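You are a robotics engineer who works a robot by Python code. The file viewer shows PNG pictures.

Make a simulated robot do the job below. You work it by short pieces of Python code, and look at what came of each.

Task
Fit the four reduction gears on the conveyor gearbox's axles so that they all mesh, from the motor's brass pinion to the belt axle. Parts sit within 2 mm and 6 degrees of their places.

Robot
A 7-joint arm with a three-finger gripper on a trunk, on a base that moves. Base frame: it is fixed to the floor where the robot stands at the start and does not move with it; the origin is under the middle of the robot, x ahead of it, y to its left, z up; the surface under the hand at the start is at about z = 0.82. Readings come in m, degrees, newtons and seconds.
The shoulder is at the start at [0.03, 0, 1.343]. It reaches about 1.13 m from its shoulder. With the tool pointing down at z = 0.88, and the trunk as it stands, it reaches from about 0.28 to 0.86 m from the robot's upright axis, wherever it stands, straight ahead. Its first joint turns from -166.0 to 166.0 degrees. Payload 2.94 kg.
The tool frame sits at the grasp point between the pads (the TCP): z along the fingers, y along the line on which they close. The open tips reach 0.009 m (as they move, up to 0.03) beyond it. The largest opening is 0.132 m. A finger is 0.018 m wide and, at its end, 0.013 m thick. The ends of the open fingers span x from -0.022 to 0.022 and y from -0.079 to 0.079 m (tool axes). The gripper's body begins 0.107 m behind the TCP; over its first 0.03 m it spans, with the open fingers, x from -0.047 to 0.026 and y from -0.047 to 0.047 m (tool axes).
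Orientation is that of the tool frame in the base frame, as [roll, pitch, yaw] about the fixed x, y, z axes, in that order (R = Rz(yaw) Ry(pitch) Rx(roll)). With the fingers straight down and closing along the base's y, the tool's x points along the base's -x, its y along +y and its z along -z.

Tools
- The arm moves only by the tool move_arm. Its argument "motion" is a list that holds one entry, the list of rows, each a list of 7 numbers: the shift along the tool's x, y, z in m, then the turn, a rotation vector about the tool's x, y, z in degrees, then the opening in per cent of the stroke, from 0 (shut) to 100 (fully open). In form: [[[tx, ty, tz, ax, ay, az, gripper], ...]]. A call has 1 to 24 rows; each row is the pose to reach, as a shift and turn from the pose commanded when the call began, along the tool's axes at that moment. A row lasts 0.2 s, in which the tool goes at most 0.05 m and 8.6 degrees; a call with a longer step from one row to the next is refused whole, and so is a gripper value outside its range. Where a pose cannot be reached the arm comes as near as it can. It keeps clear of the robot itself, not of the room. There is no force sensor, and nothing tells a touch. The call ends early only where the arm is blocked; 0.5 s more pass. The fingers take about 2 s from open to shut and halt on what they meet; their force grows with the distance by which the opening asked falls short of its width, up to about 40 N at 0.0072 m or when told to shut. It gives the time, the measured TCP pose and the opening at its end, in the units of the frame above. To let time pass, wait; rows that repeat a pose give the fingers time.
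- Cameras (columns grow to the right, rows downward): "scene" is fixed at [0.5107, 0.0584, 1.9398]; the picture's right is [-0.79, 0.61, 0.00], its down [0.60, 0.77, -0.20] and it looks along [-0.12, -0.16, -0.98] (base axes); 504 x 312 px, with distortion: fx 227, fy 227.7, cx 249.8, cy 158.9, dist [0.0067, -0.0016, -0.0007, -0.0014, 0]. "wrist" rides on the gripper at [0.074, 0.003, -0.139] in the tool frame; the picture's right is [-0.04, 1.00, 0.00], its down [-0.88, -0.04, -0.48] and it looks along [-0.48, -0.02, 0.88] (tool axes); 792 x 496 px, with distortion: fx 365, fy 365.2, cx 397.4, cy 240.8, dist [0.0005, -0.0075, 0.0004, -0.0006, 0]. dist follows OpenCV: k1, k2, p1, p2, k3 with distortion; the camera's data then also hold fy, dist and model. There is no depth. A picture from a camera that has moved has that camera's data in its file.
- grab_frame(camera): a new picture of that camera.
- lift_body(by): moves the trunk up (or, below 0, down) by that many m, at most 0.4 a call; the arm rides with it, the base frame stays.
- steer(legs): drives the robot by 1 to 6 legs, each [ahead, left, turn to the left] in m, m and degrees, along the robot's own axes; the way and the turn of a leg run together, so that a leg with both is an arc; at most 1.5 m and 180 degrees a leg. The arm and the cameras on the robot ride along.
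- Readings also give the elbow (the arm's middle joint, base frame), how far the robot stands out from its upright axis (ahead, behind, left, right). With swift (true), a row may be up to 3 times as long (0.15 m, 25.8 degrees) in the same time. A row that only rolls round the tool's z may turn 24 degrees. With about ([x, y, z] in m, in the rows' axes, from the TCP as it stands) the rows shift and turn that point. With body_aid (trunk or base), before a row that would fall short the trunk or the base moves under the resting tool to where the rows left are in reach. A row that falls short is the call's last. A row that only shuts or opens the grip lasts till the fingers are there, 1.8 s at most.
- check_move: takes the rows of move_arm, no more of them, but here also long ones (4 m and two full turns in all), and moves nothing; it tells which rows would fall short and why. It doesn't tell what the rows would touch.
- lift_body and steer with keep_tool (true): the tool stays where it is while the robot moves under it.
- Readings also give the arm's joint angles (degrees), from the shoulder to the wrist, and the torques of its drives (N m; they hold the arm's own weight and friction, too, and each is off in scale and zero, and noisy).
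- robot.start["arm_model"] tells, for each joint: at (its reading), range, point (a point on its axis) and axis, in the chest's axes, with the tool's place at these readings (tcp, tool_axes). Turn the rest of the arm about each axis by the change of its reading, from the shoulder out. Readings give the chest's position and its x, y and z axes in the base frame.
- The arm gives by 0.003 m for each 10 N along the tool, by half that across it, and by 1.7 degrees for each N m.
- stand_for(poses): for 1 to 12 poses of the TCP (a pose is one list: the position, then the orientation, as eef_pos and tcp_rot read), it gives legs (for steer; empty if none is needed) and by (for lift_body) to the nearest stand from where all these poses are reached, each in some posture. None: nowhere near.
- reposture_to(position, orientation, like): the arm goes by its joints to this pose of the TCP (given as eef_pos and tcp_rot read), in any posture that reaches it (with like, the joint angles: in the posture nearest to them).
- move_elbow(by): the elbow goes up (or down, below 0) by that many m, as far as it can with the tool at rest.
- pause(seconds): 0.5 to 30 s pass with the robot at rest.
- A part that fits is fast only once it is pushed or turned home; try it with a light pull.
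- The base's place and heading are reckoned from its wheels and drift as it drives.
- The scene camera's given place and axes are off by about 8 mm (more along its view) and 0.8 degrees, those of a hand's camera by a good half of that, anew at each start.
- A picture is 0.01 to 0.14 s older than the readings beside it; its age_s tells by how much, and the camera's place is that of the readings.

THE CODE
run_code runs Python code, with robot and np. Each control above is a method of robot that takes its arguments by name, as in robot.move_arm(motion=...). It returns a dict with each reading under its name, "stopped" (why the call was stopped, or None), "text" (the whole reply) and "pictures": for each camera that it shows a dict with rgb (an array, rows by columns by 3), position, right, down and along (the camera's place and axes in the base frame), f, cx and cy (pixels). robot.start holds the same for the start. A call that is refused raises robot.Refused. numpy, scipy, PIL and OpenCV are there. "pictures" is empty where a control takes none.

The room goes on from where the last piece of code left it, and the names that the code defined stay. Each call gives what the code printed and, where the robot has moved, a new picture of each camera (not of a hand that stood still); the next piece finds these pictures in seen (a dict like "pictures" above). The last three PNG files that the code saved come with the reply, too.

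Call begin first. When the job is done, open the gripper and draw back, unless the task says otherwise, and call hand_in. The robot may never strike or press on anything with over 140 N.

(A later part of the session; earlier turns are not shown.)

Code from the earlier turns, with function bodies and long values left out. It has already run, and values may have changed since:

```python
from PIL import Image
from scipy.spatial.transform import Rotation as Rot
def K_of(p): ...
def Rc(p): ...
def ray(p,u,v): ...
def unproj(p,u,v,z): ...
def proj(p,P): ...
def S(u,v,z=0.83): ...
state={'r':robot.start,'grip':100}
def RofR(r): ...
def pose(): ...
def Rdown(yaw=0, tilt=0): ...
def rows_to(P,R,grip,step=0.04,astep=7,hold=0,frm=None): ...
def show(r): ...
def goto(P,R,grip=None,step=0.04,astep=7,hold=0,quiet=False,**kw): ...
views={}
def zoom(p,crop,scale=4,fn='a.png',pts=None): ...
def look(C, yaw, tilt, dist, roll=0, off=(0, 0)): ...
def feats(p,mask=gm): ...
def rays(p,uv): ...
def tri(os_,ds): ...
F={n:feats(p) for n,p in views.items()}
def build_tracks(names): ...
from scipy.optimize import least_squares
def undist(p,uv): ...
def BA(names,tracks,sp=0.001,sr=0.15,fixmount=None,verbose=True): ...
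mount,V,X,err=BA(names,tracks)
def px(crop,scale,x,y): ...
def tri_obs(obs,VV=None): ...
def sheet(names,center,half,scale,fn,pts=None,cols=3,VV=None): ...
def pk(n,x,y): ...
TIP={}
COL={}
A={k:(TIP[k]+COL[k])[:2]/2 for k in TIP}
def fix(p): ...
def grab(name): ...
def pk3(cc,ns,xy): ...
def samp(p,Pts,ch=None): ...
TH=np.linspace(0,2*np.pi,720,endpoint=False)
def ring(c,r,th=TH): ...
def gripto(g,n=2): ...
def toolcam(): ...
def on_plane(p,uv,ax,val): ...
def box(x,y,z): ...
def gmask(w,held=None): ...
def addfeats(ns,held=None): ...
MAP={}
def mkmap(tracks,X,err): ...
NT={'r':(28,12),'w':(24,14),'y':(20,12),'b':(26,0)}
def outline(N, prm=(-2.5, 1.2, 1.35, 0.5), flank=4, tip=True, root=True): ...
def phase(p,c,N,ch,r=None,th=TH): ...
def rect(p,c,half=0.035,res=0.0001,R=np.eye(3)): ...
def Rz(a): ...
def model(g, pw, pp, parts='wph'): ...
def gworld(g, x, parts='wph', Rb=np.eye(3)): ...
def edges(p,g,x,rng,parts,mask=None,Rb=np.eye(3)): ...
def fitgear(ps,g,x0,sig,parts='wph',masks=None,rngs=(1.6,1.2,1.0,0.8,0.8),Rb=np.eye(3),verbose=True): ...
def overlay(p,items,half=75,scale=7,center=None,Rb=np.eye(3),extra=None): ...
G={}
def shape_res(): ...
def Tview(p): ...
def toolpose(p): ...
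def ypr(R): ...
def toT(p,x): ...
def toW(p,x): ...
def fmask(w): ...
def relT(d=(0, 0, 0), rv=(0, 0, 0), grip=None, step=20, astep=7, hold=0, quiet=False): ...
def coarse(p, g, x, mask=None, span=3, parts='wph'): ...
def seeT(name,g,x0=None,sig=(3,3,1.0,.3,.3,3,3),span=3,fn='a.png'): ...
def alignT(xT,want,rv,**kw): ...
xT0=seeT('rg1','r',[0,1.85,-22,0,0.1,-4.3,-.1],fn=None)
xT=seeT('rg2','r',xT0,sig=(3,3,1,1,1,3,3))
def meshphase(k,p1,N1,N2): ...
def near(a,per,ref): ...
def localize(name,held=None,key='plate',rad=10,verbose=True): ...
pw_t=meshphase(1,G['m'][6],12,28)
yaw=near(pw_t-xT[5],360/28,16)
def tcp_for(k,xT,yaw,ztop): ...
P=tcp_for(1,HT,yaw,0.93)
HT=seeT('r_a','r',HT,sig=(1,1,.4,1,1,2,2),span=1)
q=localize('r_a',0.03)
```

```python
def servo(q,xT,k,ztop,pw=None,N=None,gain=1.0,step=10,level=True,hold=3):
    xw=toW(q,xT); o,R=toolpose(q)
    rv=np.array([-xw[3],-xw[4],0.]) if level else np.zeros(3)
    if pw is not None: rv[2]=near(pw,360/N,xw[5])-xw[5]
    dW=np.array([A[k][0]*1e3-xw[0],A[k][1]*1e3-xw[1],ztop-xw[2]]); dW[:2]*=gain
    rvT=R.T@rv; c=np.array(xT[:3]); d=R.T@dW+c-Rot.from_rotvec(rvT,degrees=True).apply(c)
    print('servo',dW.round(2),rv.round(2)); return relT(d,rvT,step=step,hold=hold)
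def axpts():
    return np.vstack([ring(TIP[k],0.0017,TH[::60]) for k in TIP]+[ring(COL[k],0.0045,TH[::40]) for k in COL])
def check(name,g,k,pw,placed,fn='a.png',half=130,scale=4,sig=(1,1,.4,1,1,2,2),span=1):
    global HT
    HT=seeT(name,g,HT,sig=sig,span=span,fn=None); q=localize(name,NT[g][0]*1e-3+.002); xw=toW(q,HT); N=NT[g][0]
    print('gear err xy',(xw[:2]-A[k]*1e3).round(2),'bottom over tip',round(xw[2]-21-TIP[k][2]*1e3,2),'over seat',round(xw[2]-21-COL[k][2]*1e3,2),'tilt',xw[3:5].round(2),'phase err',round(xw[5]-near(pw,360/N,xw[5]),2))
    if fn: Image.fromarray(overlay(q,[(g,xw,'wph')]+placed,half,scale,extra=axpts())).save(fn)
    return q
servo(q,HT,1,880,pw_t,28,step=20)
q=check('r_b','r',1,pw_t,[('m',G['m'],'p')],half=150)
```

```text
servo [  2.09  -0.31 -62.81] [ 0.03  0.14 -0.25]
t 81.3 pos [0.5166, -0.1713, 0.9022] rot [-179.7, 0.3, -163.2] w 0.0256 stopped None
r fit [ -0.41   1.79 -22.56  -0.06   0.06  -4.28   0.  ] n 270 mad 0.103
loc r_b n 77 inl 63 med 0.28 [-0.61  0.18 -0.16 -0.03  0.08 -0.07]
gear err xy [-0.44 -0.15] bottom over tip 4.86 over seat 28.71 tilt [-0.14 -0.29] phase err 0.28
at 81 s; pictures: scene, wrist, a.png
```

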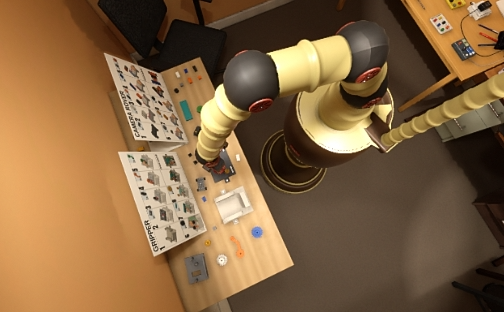

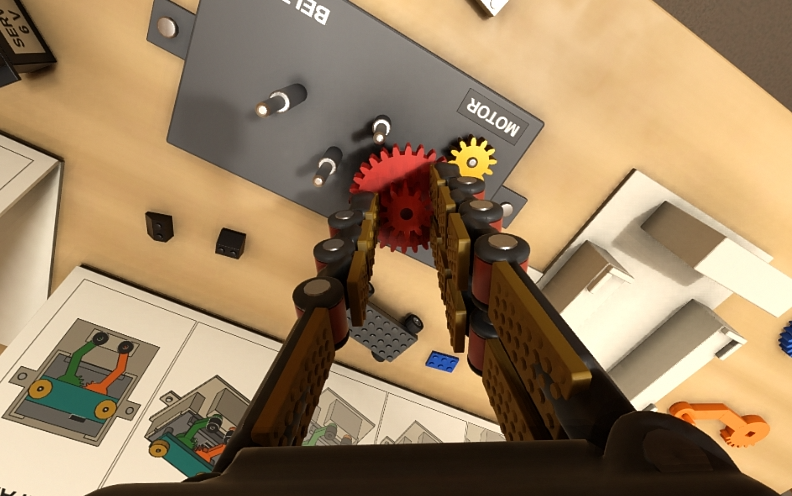

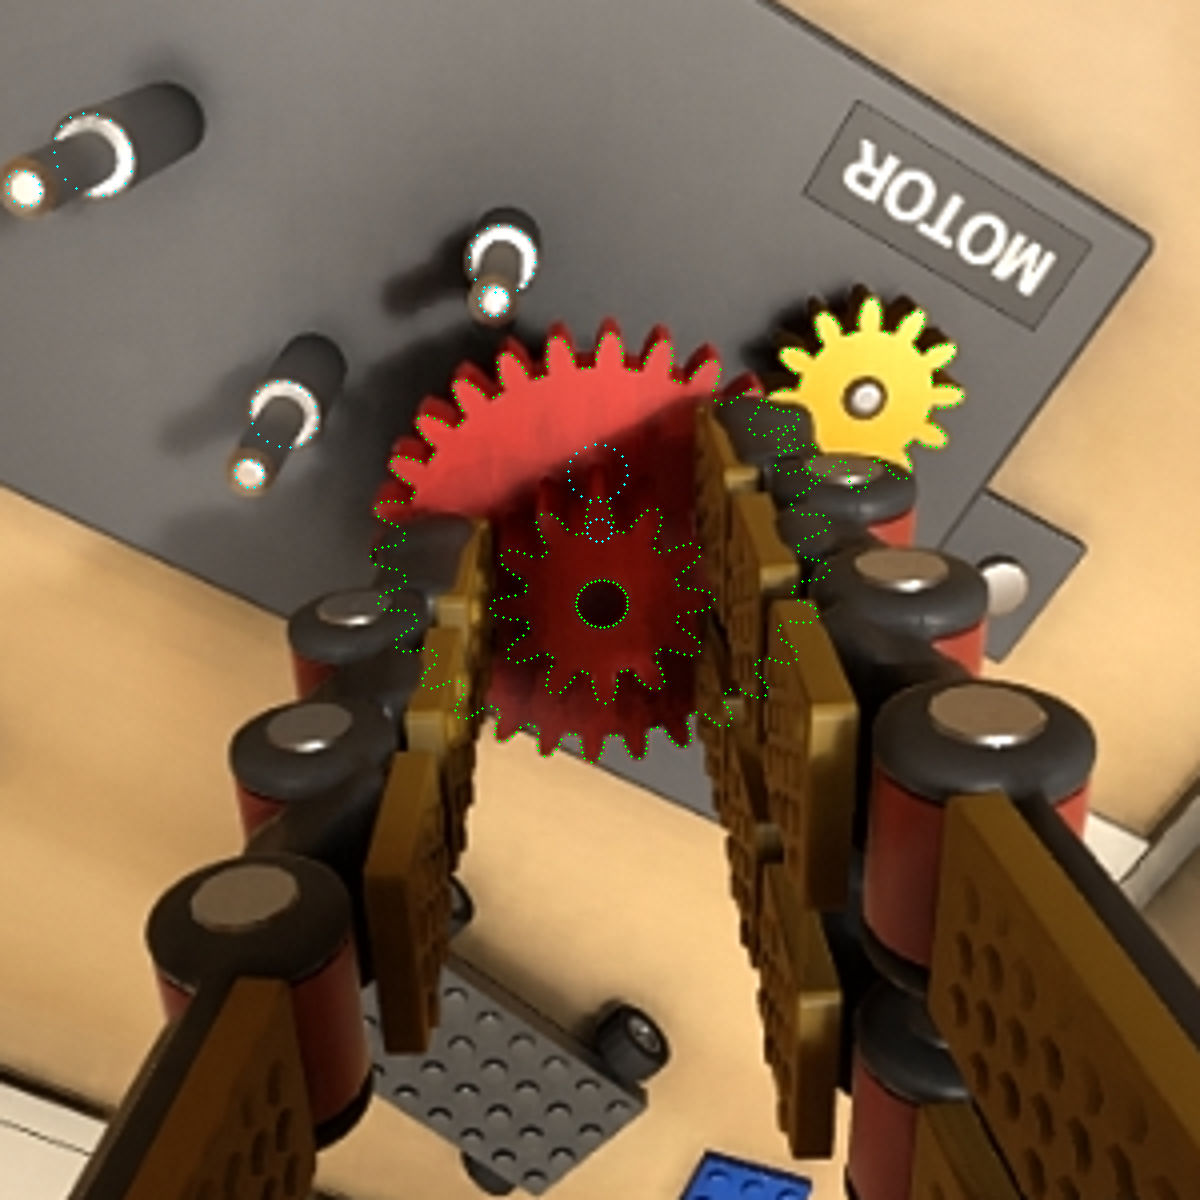

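```python
pl=[('m',G['m'],'p')]
servo(q,HT,1,876.5,pw_t,28,step=3); q=check('r_c','r',1,pw_t,pl,fn=None)
if np.linalg.norm(toW(q,HT)[:2]-A[1]*1e3)<0.8:
    servo(q,HT,1,871,pw_t,28,step=1.5,gain=0.7,level=False); q=check('r_d','r',1,pw_t,pl)
print(state['r']['joint torques'])
```

```text
servo [ 0.44  0.15 -3.4 ] [ 0.14  0.29 -0.28]
t 82.4 pos [0.5191, -0.171, 0.8977] rot [-180.0, -0.6, -163.9] w 0.0256 stopped None
r fit [ -0.4    1.78 -22.58  -0.04   0.09  -4.29   0.04] n 272 mad 0.103
loc r_c n 77 inl 65 med 0.3 [-0.29  0.12 -0.72 -0.03 -0.02 -0.03]
gear err xy [ 0.98 -0.22] bottom over tip 0.65 over seat 24.5 tilt [-0.17  0.63] phase err -0.28
[-1.14, -41.95, -17.19, -3.32, -0.3, -0.62, -0.05]
at 82 s; pictures: scene, wrist
```

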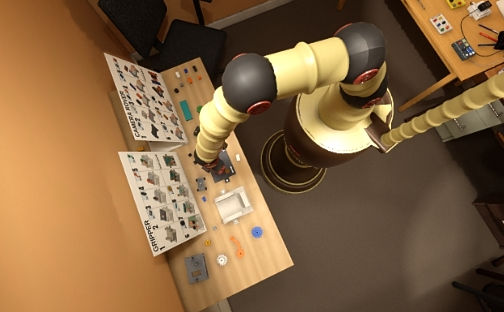

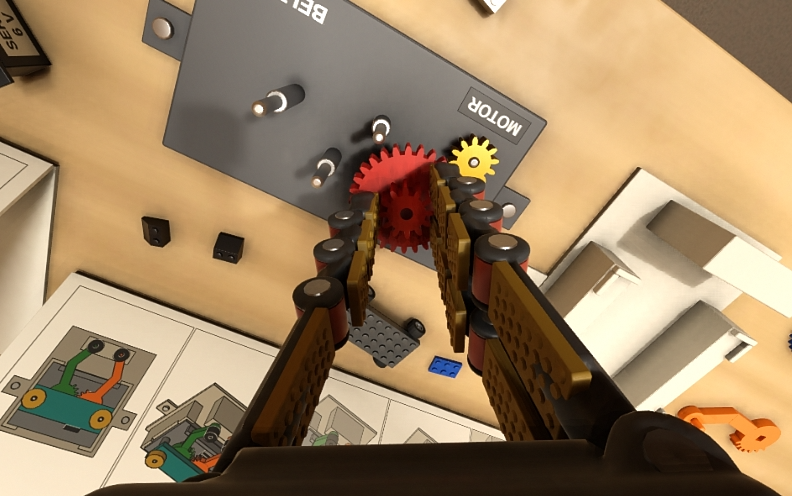

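```python
def trim(q,g,k,pw,pl,tag,tol=0.4,n=5,gain=0.55,dz=1.5):
    for i in range(n):
        xw=toW(q,HT)
        if np.linalg.norm(xw[:2]-A[k]*1e3)<tol: break
        servo(q,HT,k,xw[2]+0.5*(TIP[k][2]*1e3+21+dz-xw[2]),gain=gain,level=False); q=check(tag+str(i),g,k,pw,pl,fn=None,span=0)
    return q
q=trim(q,'r',1,pw_t,pl,'r_t')
```

```text
servo [-0.54  0.12  0.42] [0. 0. 0.]
t 83.3 pos [0.5174, -0.171, 0.8985] rot [-180.0, -0.5, -163.9] w 0.0256 stopped None
r fit [ -0.39   1.79 -22.59  -0.09   0.1   -4.3   -0.01] n 261 mad 0.101
loc r_t0 n 70 inl 60 med 0.27 [ 0.34 -0.44 -0.23  0.04  0.    0.03]
gear err xy [ 0.14 -0.4 ] bottom over tip 1.38 over seat 25.23 tilt [-0.26  0.58] phase err -0.32
servo [-0.08  0.22  0.06] [0. 0. 0.]
t 84.2 pos [0.5175, -0.1709, 0.8984] rot [-180.0, -0.5, -163.9] w 0.0256 stopped None
r fit [ -0.39   1.79 -22.6   -0.12   0.11  -4.32   0.07] n 269 mad 0.102
loc r_t1 n 74 inl 65 med 0.28 [ 0.24 -0.5  -0.25  0.02  0.01  0.02]
gear err xy [ 0.17 -0.31] bottom over tip 1.27 over seat 25.12 tilt [-0.28  0.57] phase err -0.31
at 84 s; pictures: scene, wrist
```

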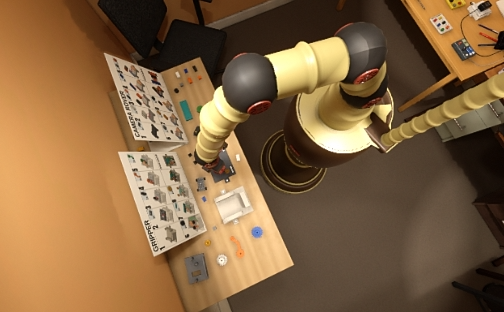

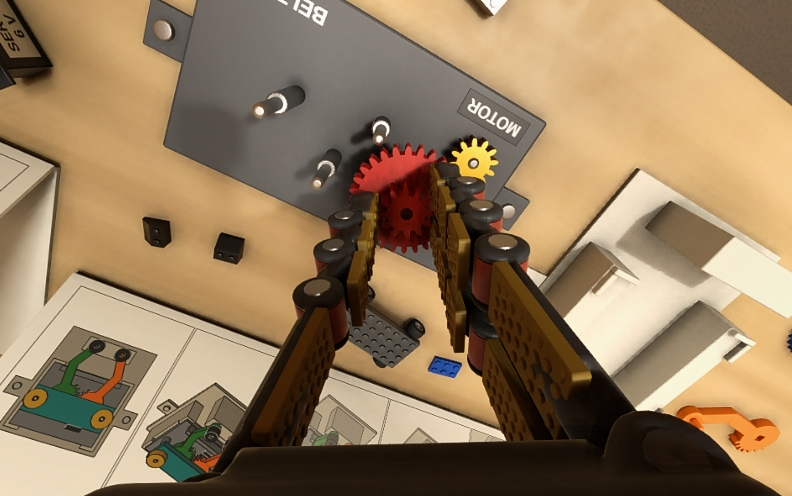

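```python
def down(q,g,k,pw,pl,tag,dz,gain=0.3,fn=None,step=1.5):
    z0=toW(q,HT)[2]; h0=HT.copy()
    servo(q,HT,k,z0-dz,gain=gain,level=False,step=step,hold=2); q=check(tag,g,k,pw,pl,fn=fn,span=0)
    lag=toW(q,HT)[2]-(z0-dz); print('  lag',round(lag,2),'slip',(HT-h0).round(2),'tq',state['r']['joint torques'])
    return q,lag
q,lag=down(q,'r',1,pw_t,pl,'r_e',5,fn='a.png')
```

```text
servo [-0.05  0.09 -5.  ] [0. 0. 0.]
t 85.5 pos [0.5179, -0.1705, 0.8933] rot [-180.0, -0.6, -163.9] w 0.0256 stopped None
r fit [ -0.4    1.79 -22.59  -0.1    0.05  -4.31   0.02] n 269 mad 0.11
loc r_e n 75 inl 64 med 0.35 [ 0.41 -2.08 -1.01  0.06  0.1  -0.02]
gear err xy [0.06 0.28] bottom over tip -4.21 over seat 19.64 tilt [-0.26  0.54] phase err -0.31
  lag -0.48 slip [-0.01 -0.    0.02  0.02 -0.06  0.01 -0.04] tq [-2.19, -41.25, -17.62, -3.28, -0.24, -0.38, -0.08]
at 86 s; pictures: scene, wrist, a.png
```

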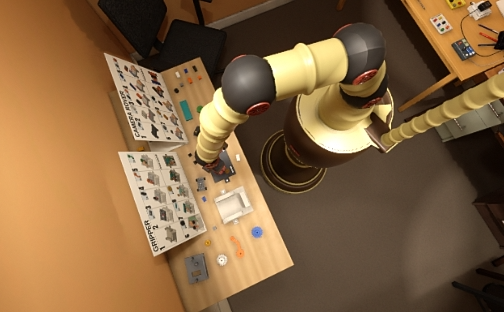

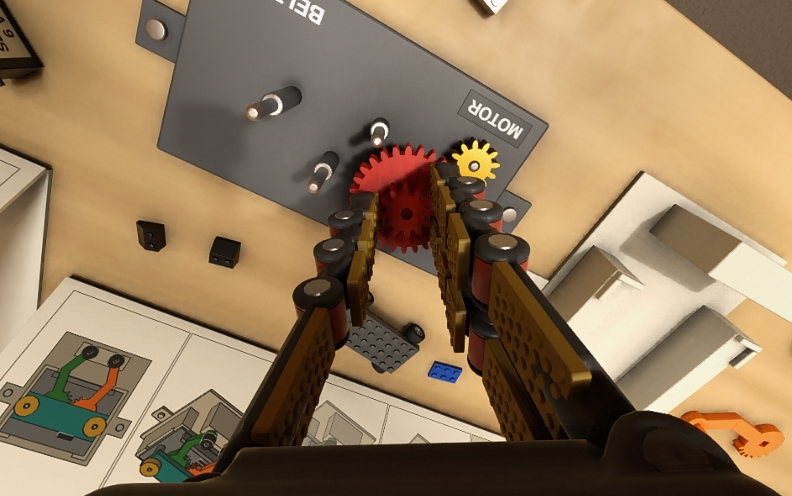

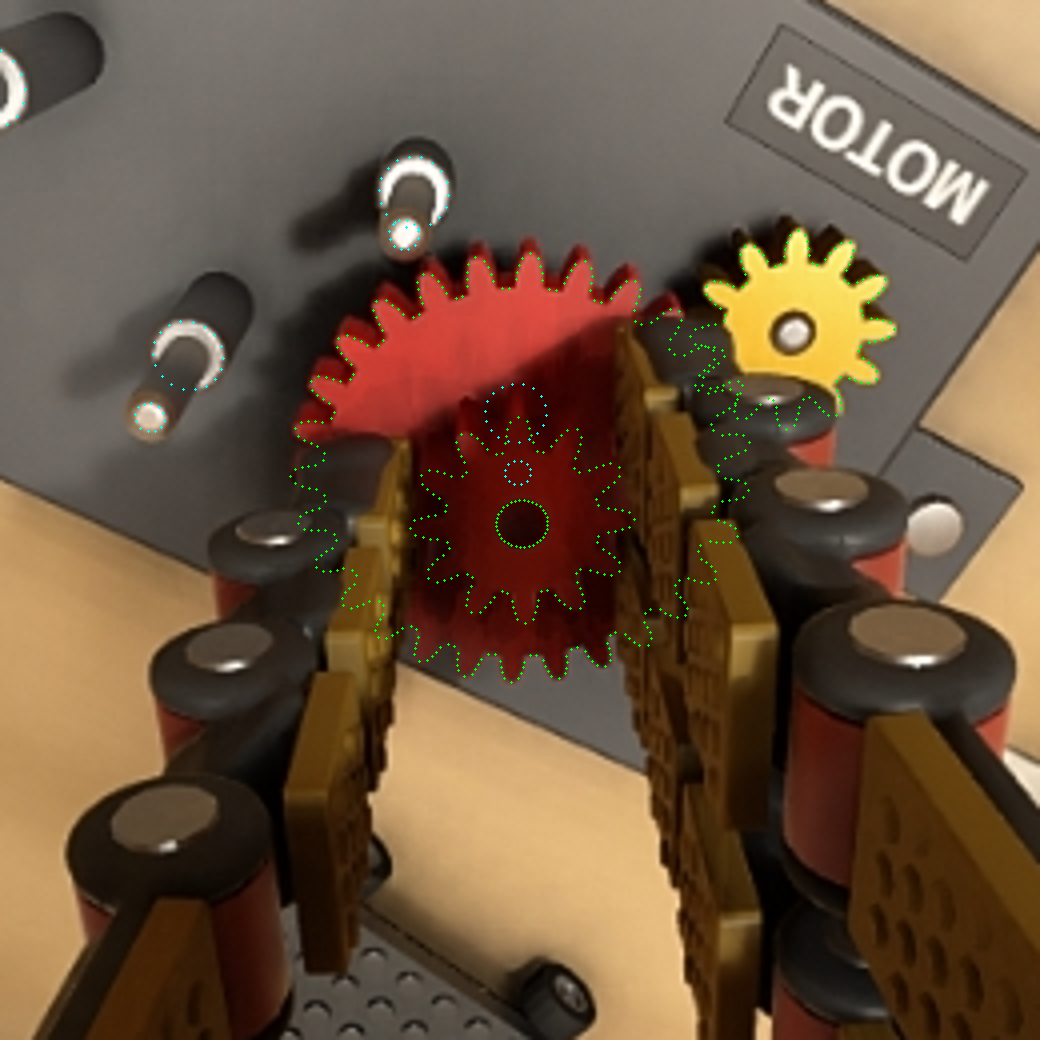

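```python
def sink(q,g,k,pw,pl,tag,levels):
    for i,lv in enumerate(levels):
        cur=toW(q,HT)[2]-21-COL[k][2]*1e3
        q,lag=down(q,g,k,pw,pl,tag+str(i),cur-lv,fn='a.png')
        if lag>1.2: print('LAG'); break
    return q
q=sink(q,'r',1,pw_t,pl,'r_f',[12.5,8,4,0.5])
```

```text
servo [-0.02 -0.08 -7.14] [0. 0. 0.]
t 87.0 pos [0.517, -0.1708, 0.887] rot [-180.0, -0.6, -163.9] w 0.0256 stopped None
r fit [ -0.42   1.78 -22.57  -0.08  -0.02  -4.3   -0.01] n 263 mad 0.105
loc r_f0 n 63 inl 49 med 0.37 [-1.49 -0.66 -0.1  -0.06  0.01  0.01]
gear err xy [0.38 0.06] bottom over tip -10.71 over seat 13.14 tilt [-0.23  0.57] phase err -0.27
  lag 0.64 slip [-0.02 -0.01  0.02  0.03 -0.07  0.01 -0.04] tq [-2.01, -42.26, -17.86, -3.64, 0.0, -0.98, -0.06]
servo [-0.11 -0.02 -5.14] [0. 0. 0.]
t 88.3 pos [0.5168, -0.1708, 0.8823] rot [-180.0, -0.6, -163.9] w 0.0256 stopped None
r fit [ -0.41   1.77 -22.57  -0.07  -0.09  -4.33  -0.09] n 273 mad 0.105
loc r_f1 n 65 inl 52 med 0.34 [-1.13 -0.7   0.21  0.01  0.    0.08]
gear err xy [0.27 0.01] bottom over tip -16.36 over seat 7.49 tilt [-0.14  0.5 ] phase err -0.29
  lag -0.51 slip [ 0.01 -0.01 -0.    0.01 -0.07 -0.03 -0.08] tq [-1.56, -42.99, -18.17, -3.57, -0.06, -0.9, -0.16]
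servo [-0.08 -0.   -3.49] [0. 0. 0.]
t 89.4 pos [0.5183, -0.171, 0.878] rot [-180.0, -0.6, -163.9] w 0.0256 stopped None
r fit [ -0.42   1.77 -22.55  -0.04  -0.07  -4.33  -0.04] n 273 mad 0.11
loc r_f2 n 63 inl 48 med 0.49 [-0.12 -0.88 -0.28  0.01  0.04  0.02]
gear err xy [ 0.3 -0. ] bottom over tip -19.48 over seat 4.38 tilt [-0.12  0.49] phase err -0.31
  lag 0.38 slip [-0.01 -0.    0.02  0.03  0.02 -0.    0.06] tq [-2.14, -42.64, -17.69, -3.26, -0.14, -0.75, 0.04]
servo [-0.09  0.   -3.88] [0. 0. 0.]
t 90.5 pos [0.5171, -0.1704, 0.8738] rot [-180.0, -0.6, -163.9] w 0.0256 stopped None
r fit [ -0.42   1.78 -22.54  -0.11  -0.02  -4.33  -0.06] n 257 mad 0.118
loc r_f3 n 64 inl 52 med 0.4 [-1.49 -0.76 -0.16  0.02  0.05 -0.03]
gear err xy [0.26 0.03] bottom over tip -22.98 over seat 0.87 tilt [-0.2   0.53] phase err -0.3
  lag 0.37 slip [ 0.    0.01  0.01 -0.07  0.05 -0.   -0.02] tq [-2.16, -40.57, -17.64, -3.75, -0.23, -0.65, -0.11]
at 91 s; pictures: scene, wrist, a.png
```

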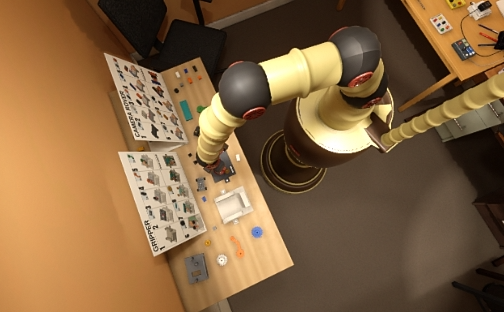

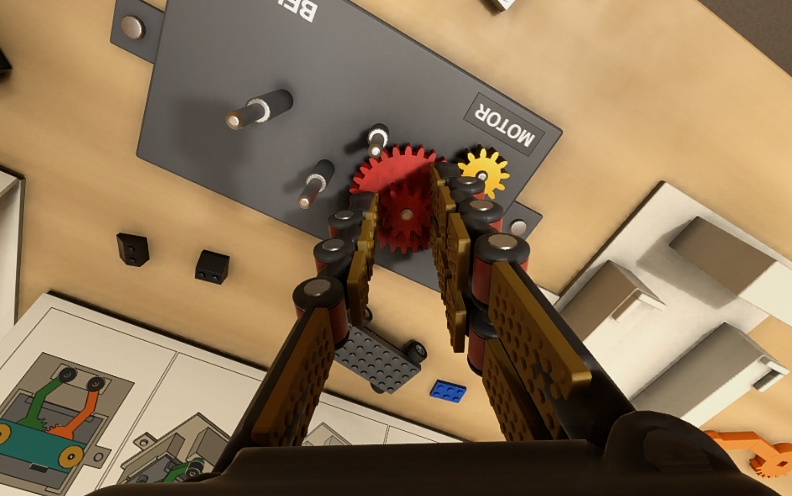

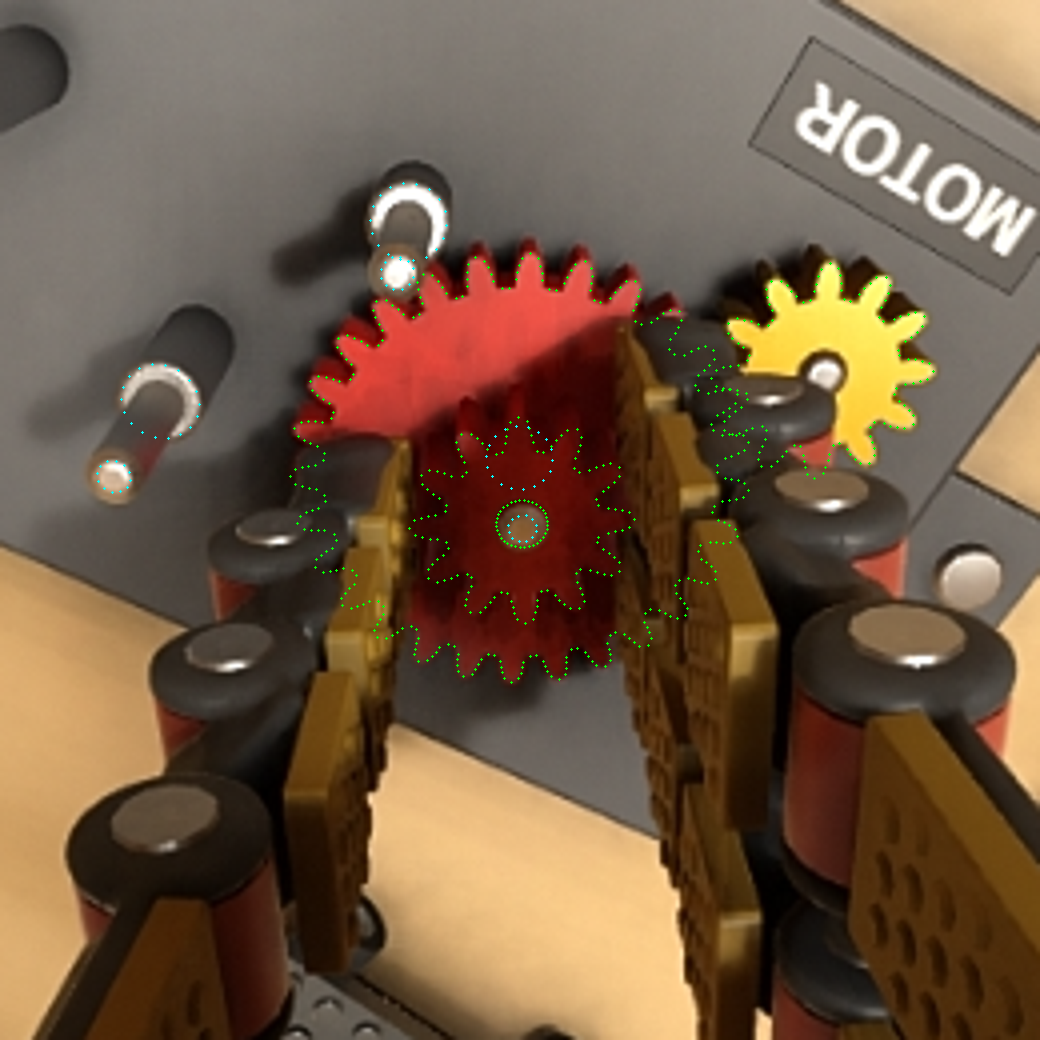

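```python
q,lag=down(q,'r',1,pw_t,pl,'r_g',1.6,gain=0)
xr=toW(q,HT)
show(gripto(25,3))
relT((0,0,20),step=7); relT((0,0,45),step=20)
P,R=look([0.505,-0.175,0.845],-13,12,0.235); goto(P,R,grip=60,hold=2)
def inspect(name,gs,fn='a.png',center=None,half=130):
    grab(name); q=localize(name); m=gmask(q['w'])
    for g in gs:
        G[g]=fitgear([q],g,G[g],[.5,.5,1.5,1,1,3,3],parts='p' if g=='m' else 'wp',masks=[m])
    Image.fromarray(overlay(q,[(g,G[g],'p' if g=='m' else 'wp') for g in gs],half,4,center=center)).save(fn); return q
G['r']=xr.copy(); q=inspect('i1',['r','m']); print('seat z',COL[1][2]*1e3+21,A[1]*1e3)
```

```text
servo [-0.  -0.  -1.6] [0. 0. 0.]
t 91.4 pos [0.5171, -0.1704, 0.8737] rot [-180.0, -0.6, -163.9] w 0.0256 stopped None
r fit [ -0.45   1.81 -22.51  -0.19  -0.08  -4.31  -0.05] n 245 mad 0.117
loc r_g n 62 inl 50 med 0.4 [-1.58 -0.78 -0.19  0.    0.05 -0.02]
gear err xy [0.23 0.04] bottom over tip -22.98 over seat 0.87 tilt [-0.25  0.46] phase err -0.28
  lag 1.6 slip [-0.03  0.03  0.03 -0.08 -0.06  0.02  0.01] tq [-2.3, -39.06, -17.26, -3.78, -0.03, -1.1, -0.1]
t 92.6 pos [0.5171, -0.171, 0.8737] rot [-179.5, -0.2, -163.9] w 0.033 stopped None
t 93.7 pos [0.5168, -0.171, 0.8919] rot [-179.5, -0.2, -163.9] w 0.033 stopped None
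t 94.9 pos [0.5173, -0.1696, 0.9375] rot [-179.9, -0.5, -163.9] w 0.033 stopped None
t 96.6 pos [0.4815, -0.1687, 0.9185] rot [179.9, -11.9, 166.8] w 0.0788 stopped None
loc i1 n 93 inl 83 med 0.22 [ 0.03 -0.26  1.24 -0.05  0.06  0.07]
r fit [ 516.2  -168.81  852.31   -0.1     0.16   11.86   16.25] n 429 mad 0.102
m fit [ 492.67 -136.3   840.97    0.13    0.15    0.    -14.28] n 127 mad 0.123
seat z 851.1910613649812 [ 516.011 -168.8  ]
at 97 s; pictures: scene, wrist, a.png
```

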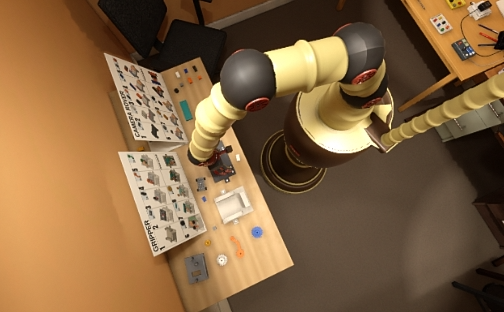

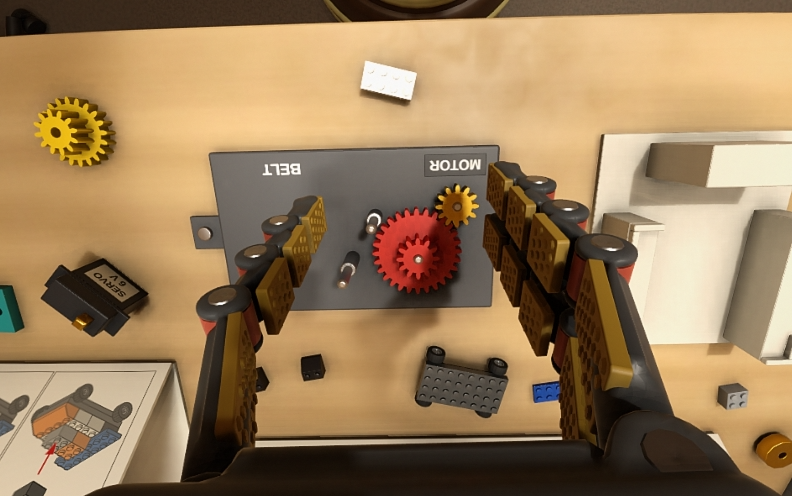

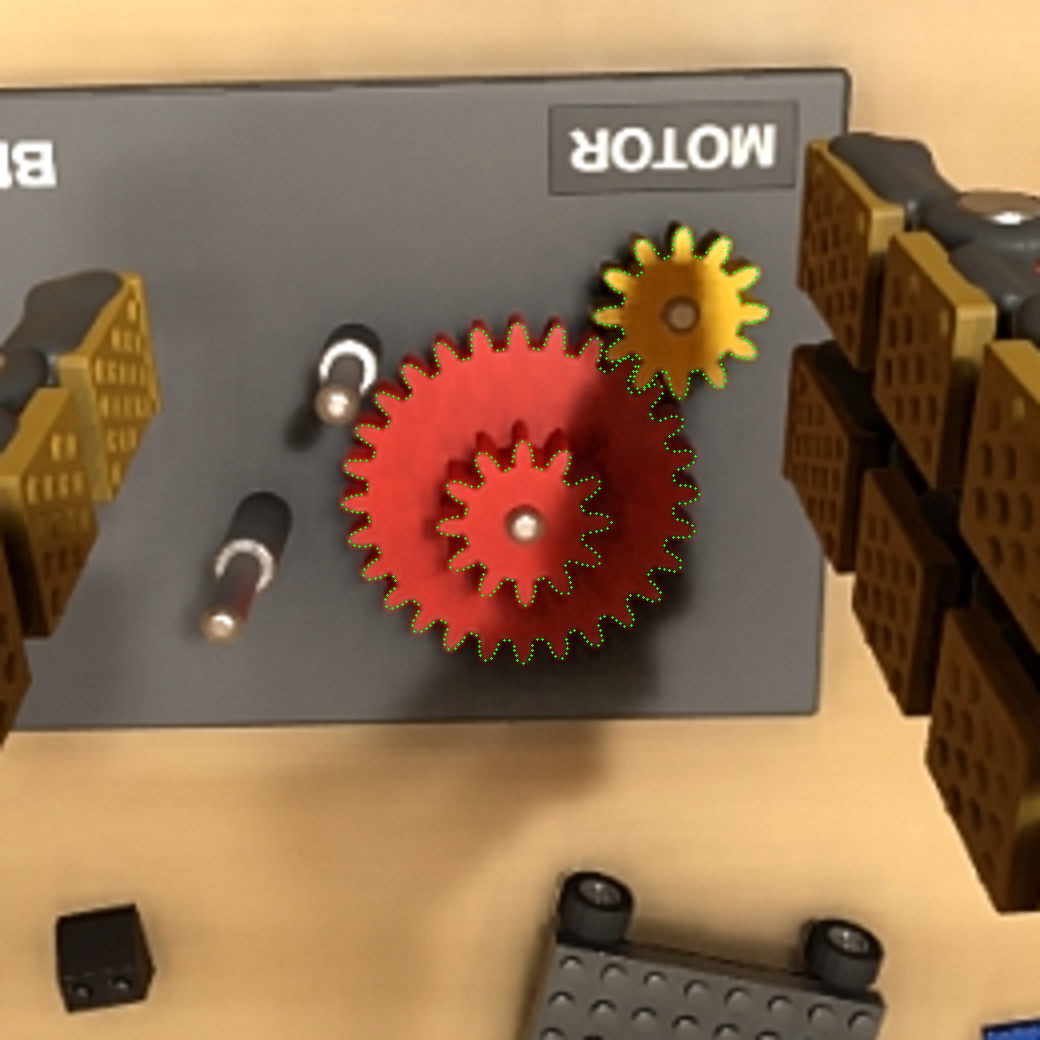

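```python
GH=22.0
def check(name,g,k,pw,placed,fn='a.png',half=130,scale=4,sig=(1,1,.4,1,1,2,2),span=1):
    global HT
    HT=seeT(name,g,HT,sig=sig,span=span,fn=None); q=localize(name,NT[g][0]*1e-3+.002); xw=toW(q,HT); N=NT[g][0]
    print('gear err xy',(xw[:2]-A[k]*1e3).round(2),'bottom over tip',round(xw[2]-GH-TIP[k][2]*1e3,2),'over seat',round(xw[2]-GH-COL[k][2]*1e3,2),'tilt',xw[3:5].round(2),'phase err',round(xw[5]-near(pw,360/N,xw[5]),2))
    if fn: Image.fromarray(overlay(q,[(g,xw,'wph')]+placed,half,scale,extra=axpts())).save(fn)
    return q
def trim(q,g,k,pw,pl,tag,tol=0.4,n=5,gain=0.55,dz=2):
    for i in range(n):
        xw=toW(q,HT)
        if np.linalg.norm(xw[:2]-A[k]*1e3)<tol: break
        servo(q,HT,k,xw[2]+0.5*(TIP[k][2]*1e3+GH+dz-xw[2]),gain=gain,level=False); q=check(tag+str(i),g,k,pw,pl,fn=None,span=0)
    return q
def sink(q,g,k,pw,pl,tag,levels):
    for i,lv in enumerate(levels):
        cur=toW(q,HT)[2]-GH-COL[k][2]*1e3
        q,lag=down(q,g,k,pw,pl,tag+str(i),cur-lv,fn='a.png')
        if lag>1.2: print('LAG'); break
    return q
goto([0.49,-0.16,1.0],Rdown(0,0),grip=35)
goto([0.58,0.15,1.0],Rdown(16.6,0))
goto([G['w'][0]/1e3,G['w'][1]/1e3,0.97],Rdown(16.6,0))
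goto([G['w'][0]/1e3,G['w'][1]/1e3,0.8408+0.0225+0.02],Rdown(16.6,0),step=0.025,hold=3)
xT=seeT('wh','w'); print(ypr(toolpose(V['wh'])[1]))
```

```text
t 98.5 pos [0.4915, -0.1607, 0.9995] rot [180.0, 0.1, -179.8] w 0.0455 stopped None
t 101.5 pos [0.5802, 0.1503, 1.0008] rot [179.9, 0.0, -163.6] w 0.0455 stopped None
t 103.6 pos [0.7614, 0.177, 0.9678] rot [-179.9, -0.1, -163.1] w 0.0455 stopped None
t 105.7 pos [0.7582, 0.1771, 0.8857] rot [-179.8, -0.1, -163.6] w 0.0455 stopped None
pred [  1.62  -1.52 -44.59   0.15  -0.01 -12.73 -12.65]
w fit [  1.85  -1.75 -44.5    0.09   0.07 -12.75 -12.8 ] n 432 mad 0.1
[-0.136  0.127 16.391]
at 106 s; pictures: scene, wrist, a.png
```

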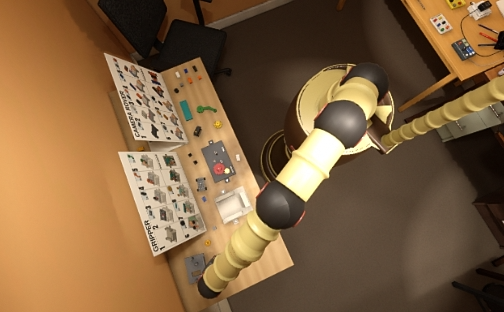

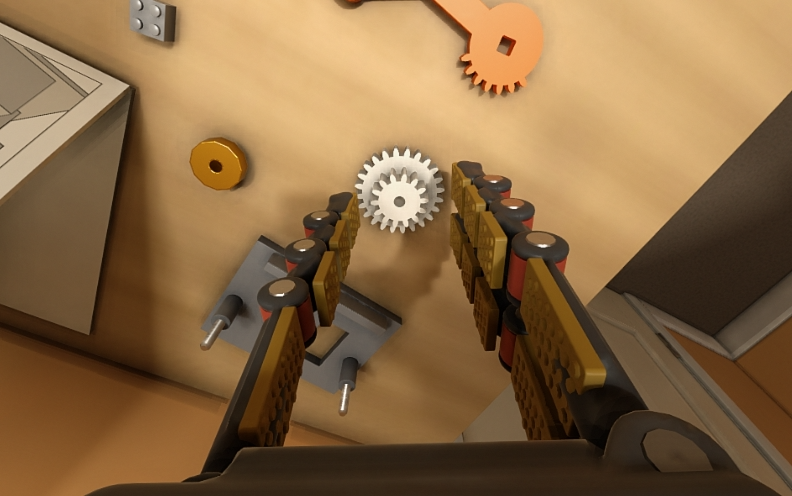

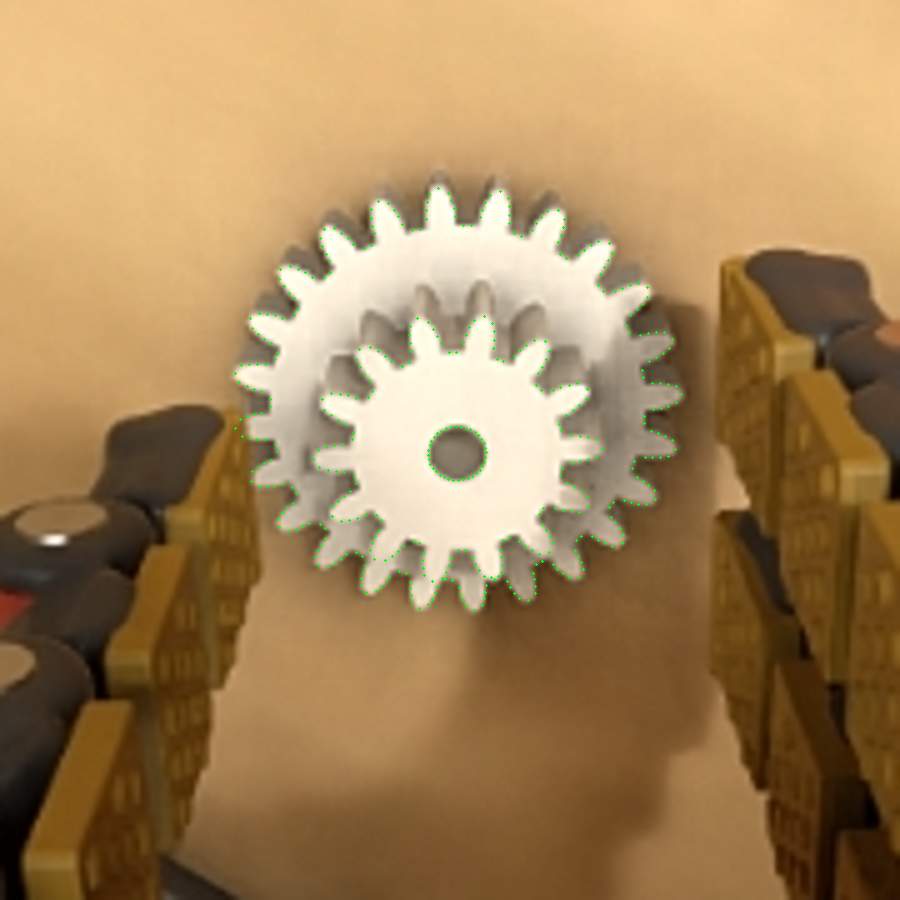

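```python
def approach(g,xT,want,rvz,tag,pre):
    R=Rot.from_rotvec([0,0,rvz],degrees=True).as_matrix(); d=np.array(xT[:3])-R@np.array(want)
    relT(d,(0,0,rvz),step=8,hold=3)
    x=np.array([*want,xT[3],xT[4],xT[5]-rvz,xT[6]-rvz])
    for i in range(3):
        x=seeT(tag+str(i),g,x,sig=(3,3,.8,.3,.3,3,3),span=2); e=x[:3]-want
        if np.abs(e).max()<0.7: break
        relT(e*0.7,hold=3); x[:3]-=e*0.7
    return x
xT=approach('w',xT,np.array([0,1.65,-22.4]),0,'wg',27)
if np.abs(xT[:3]-[0,1.65,-22.4]).max()<1.2:
    show(gripto(27,2)); show(gripto(18,4))
    HT=seeT('wg_c','w',xT,sig=(3,3,.6,1,1,3,3),span=1.5)
```

```text
t 107.0 pos [0.7614, 0.1744, 0.8631] rot [-179.8, -0.1, -163.6] w 0.0455 stopped None
w fit [ -0.5    1.67 -22.08   0.07   0.04 -12.71 -12.83] n 384 mad 0.1
t 108.1 pos [0.761, 0.1747, 0.8635] rot [-179.9, 0.0, -163.6] w 0.0356 stopped None
t 109.6 pos [0.7611, 0.1741, 0.8634] rot [179.9, 0.2, -163.6] w 0.0299 stopped None
w fit [ -0.18   1.62 -22.09   0.19   0.06 -12.74 -12.84] n 285 mad 0.107
at 110 s; pictures: scene, wrist, a.png
```

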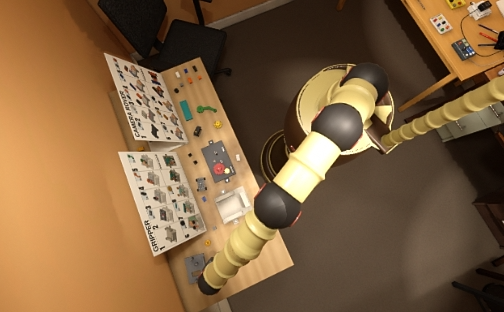

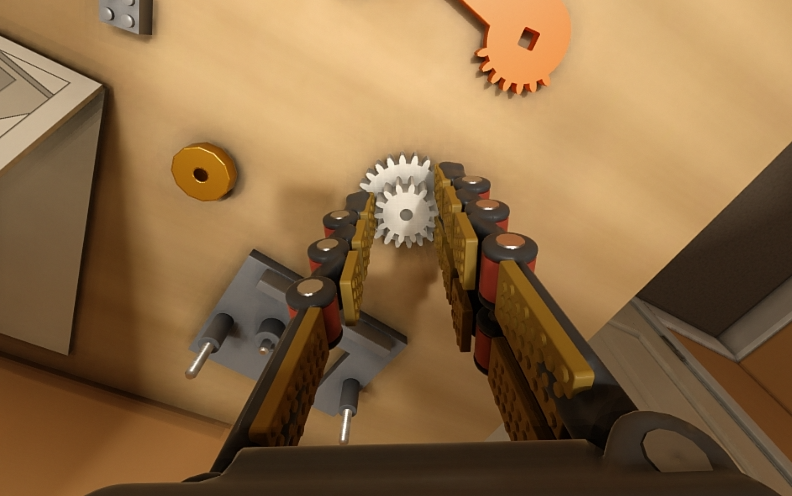

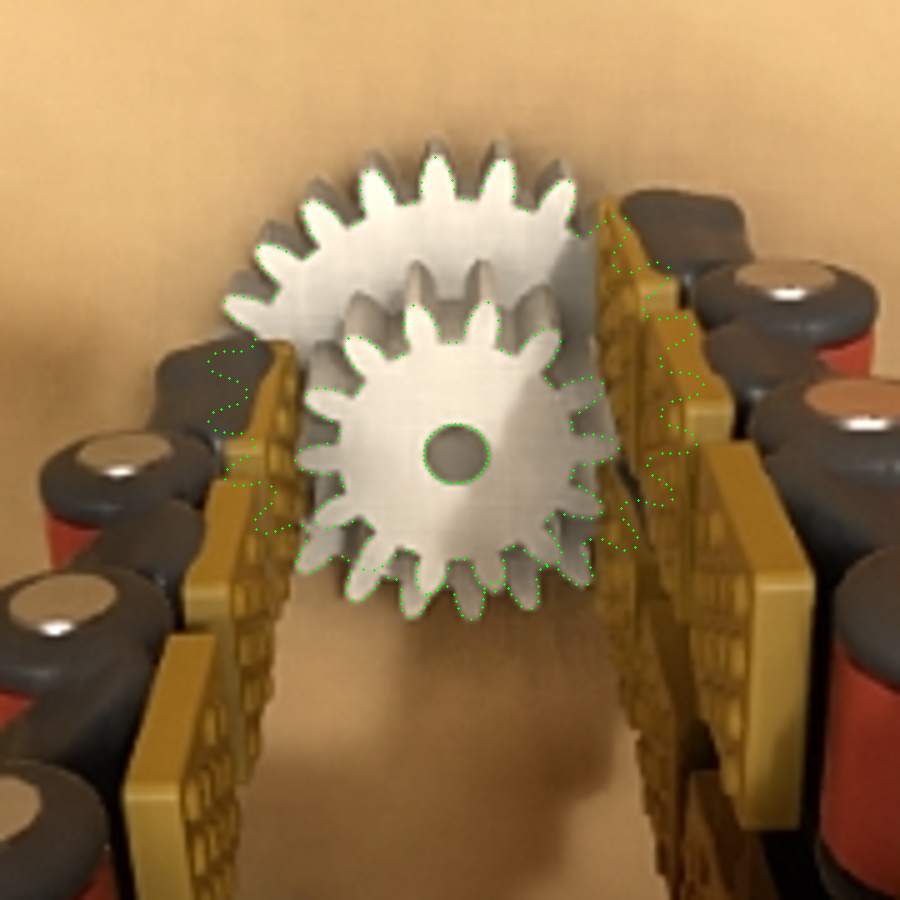

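```python
relT((0,0,30),step=10); relT((0,0,90),step=30)
def clearance(k,xT,yaw,wopen):
    out={}
    for j in range(5):
        if j==k: continue
        ztip=COL[k][2]*1e3+GH-xT[2]-30.5
        top=TIP[j][2]*1e3 if j else 842
        if top<ztip-2: continue
        c=Rz(-yaw)@np.r_[(A[j]-A[k])*1e3,0]+np.array([xT[0],xT[1]-1,0]); th=13.5 if top<ztip+12 else 21
        ds=[]
        for hx,y0,y1 in ((10.5,-wopen/2-th,-wopen/2+4),(23,wopen/2-4,wopen/2+th)):
            ds.append(np.hypot(max(abs(c[0])-hx,0),max(y0-c[1],c[1]-y1,0))-3)
        out[j]=round(min(ds),1)
    return out
pw_t=meshphase(2,G['r'][6],12,24)
for ref in range(-60,106,15):
    yaw=near(pw_t-HT[5],15,ref); print(round(yaw,2),clearance(2,HT,yaw,36.5))
```

```text
t 110.6 pos [0.7616, 0.175, 0.8932] rot [179.8, 0.2, -163.6] w 0.0299 stopped None
t 111.6 pos [0.7603, 0.1748, 0.9832] rot [179.8, 0.1, -163.6] w 0.0299 stopped None
-54.29 {1: np.float64(1.9), 3: np.float64(9.9), 4: np.float64(23.2)}
-39.29 {1: np.float64(0.7), 3: np.float64(16.7), 4: np.float64(13.7)}
-24.29 {1: np.float64(-2.9), 3: np.float64(18.7), 4: np.float64(5.2)}
-9.29 {1: np.float64(-0.7), 3: np.float64(14.3), 4: np.float64(5.8)}
5.71 {1: np.float64(5.0), 3: np.float64(8.4), 4: np.float64(5.1)}
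20.71 {1: np.float64(9.4), 3: np.float64(0.9), 4: np.float64(8.7)}
35.71 {1: np.float64(15.7), 3: np.float64(-3.0), 4: np.float64(18.6)}
50.71 {1: np.float64(21.7), 3: np.float64(-3.0), 4: np.float64(27.1)}
65.71 {1: np.float64(17.5), 3: np.float64(-1.8), 4: np.float64(32.8)}
80.71 {1: np.float64(11.8), 3: np.float64(6.1), 4: np.float64(28.0)}
95.71 {1: np.float64(4.3), 3: np.float64(12.7), 4: np.float64(22.5)}
110.71 {1: np.float64(-0.6), 3: np.float64(17.5), 4: np.float64(18.1)}
at 112 s; pictures: scene, wrist
```

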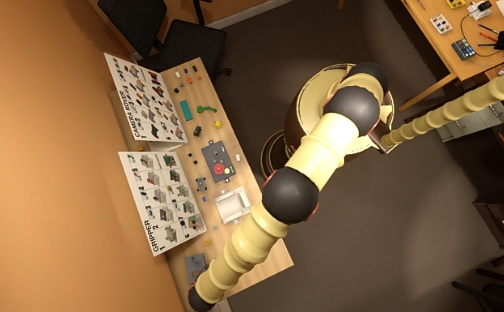

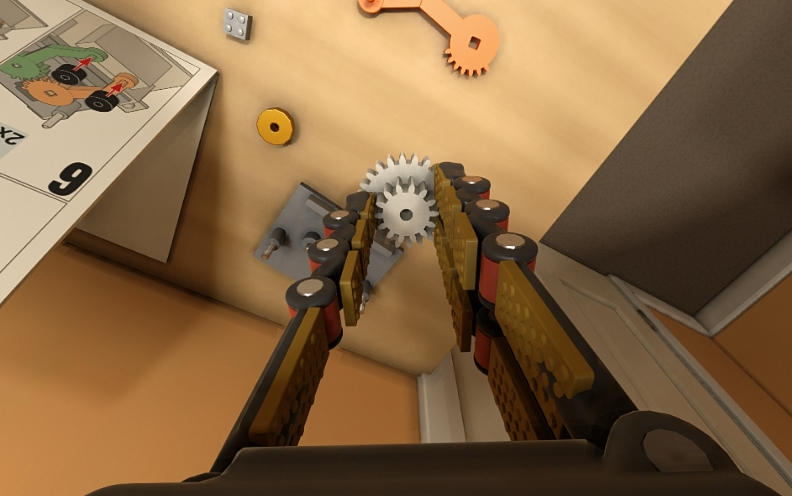

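```python
yaw=near(pw_t-HT[5],15,5)
goto([0.58,0.13,0.99],Rdown(10,0),step=0.03)
P=tcp_for(2,HT,yaw,0.93)
goto([P[0],P[1],0.975],Rdown(yaw,0),step=0.03,hold=2)
pl=[('m',G['m'],'p'),('r',G['r'],'wp')]
q=check('w_a','w',2,pw_t,pl,fn=None)
servo(q,HT,2,TIP[2][2]*1e3+GH+14,pw_t,24,step=15); q=check('w_b','w',2,pw_t,pl,fn=None)
servo(q,HT,2,TIP[2][2]*1e3+GH+3,gain=0.6,level=False,step=4); q=check('w_c','w',2,pw_t,pl)
```

```text
t 113.5 pos [0.5796, 0.1306, 0.9892] rot [-179.8, -0.2, -169.7] w 0.0299 stopped None
t 117.3 pos [0.4875, -0.1932, 0.9749] rot [-179.9, 0.0, -174.5] w 0.0299 stopped None
w fit [ -0.13   1.63 -22.19   0.13   0.25 -12.74 -12.79] n 274 mad 0.107
loc w_a n 102 inl 94 med 0.22 [-0.33 -1.69 -0.05 -0.06 -0.03 -0.04]
gear err xy [ 0.16 -0.6 ] bottom over tip 65.74 over seat 90.17 tilt [0.07 0.12] phase err -0.2
servo [ -0.16   0.6  -51.74] [-0.07 -0.12  0.2 ]
t 118.8 pos [0.4859, -0.1908, 0.9238] rot [-179.9, 0.1, -174.5] w 0.0299 stopped None
w fit [ -0.1    1.63 -22.27   0.13   0.26 -12.74 -12.81] n 279 mad 0.105
loc w_b n 99 inl 88 med 0.2 [-0.64  0.37 -0.01  0.06  0.09 -0.04]
gear err xy [-1.09  0.6 ] bottom over tip 14.57 over seat 38.99 tilt [0.01 0.16] phase err -0.22
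servo [  0.66  -0.36 -11.57] [0. 0. 0.]
t 120.1 pos [0.4866, -0.192, 0.9102] rot [-179.9, 0.1, -174.5] w 0.0299 stopped None
w fit [ -0.1    1.64 -22.28   0.18   0.23 -12.71 -12.8 ] n 280 mad 0.103
loc w_c n 94 inl 74 med 0.24 [-1.07  0.01 -0.53 -0.03 -0.05  0.03]
gear err xy [0.1  0.18] bottom over tip 1.91 over seat 26.34 tilt [0.07 0.23] phase err -0.17
at 120 s; pictures: scene, wrist, a.png
```

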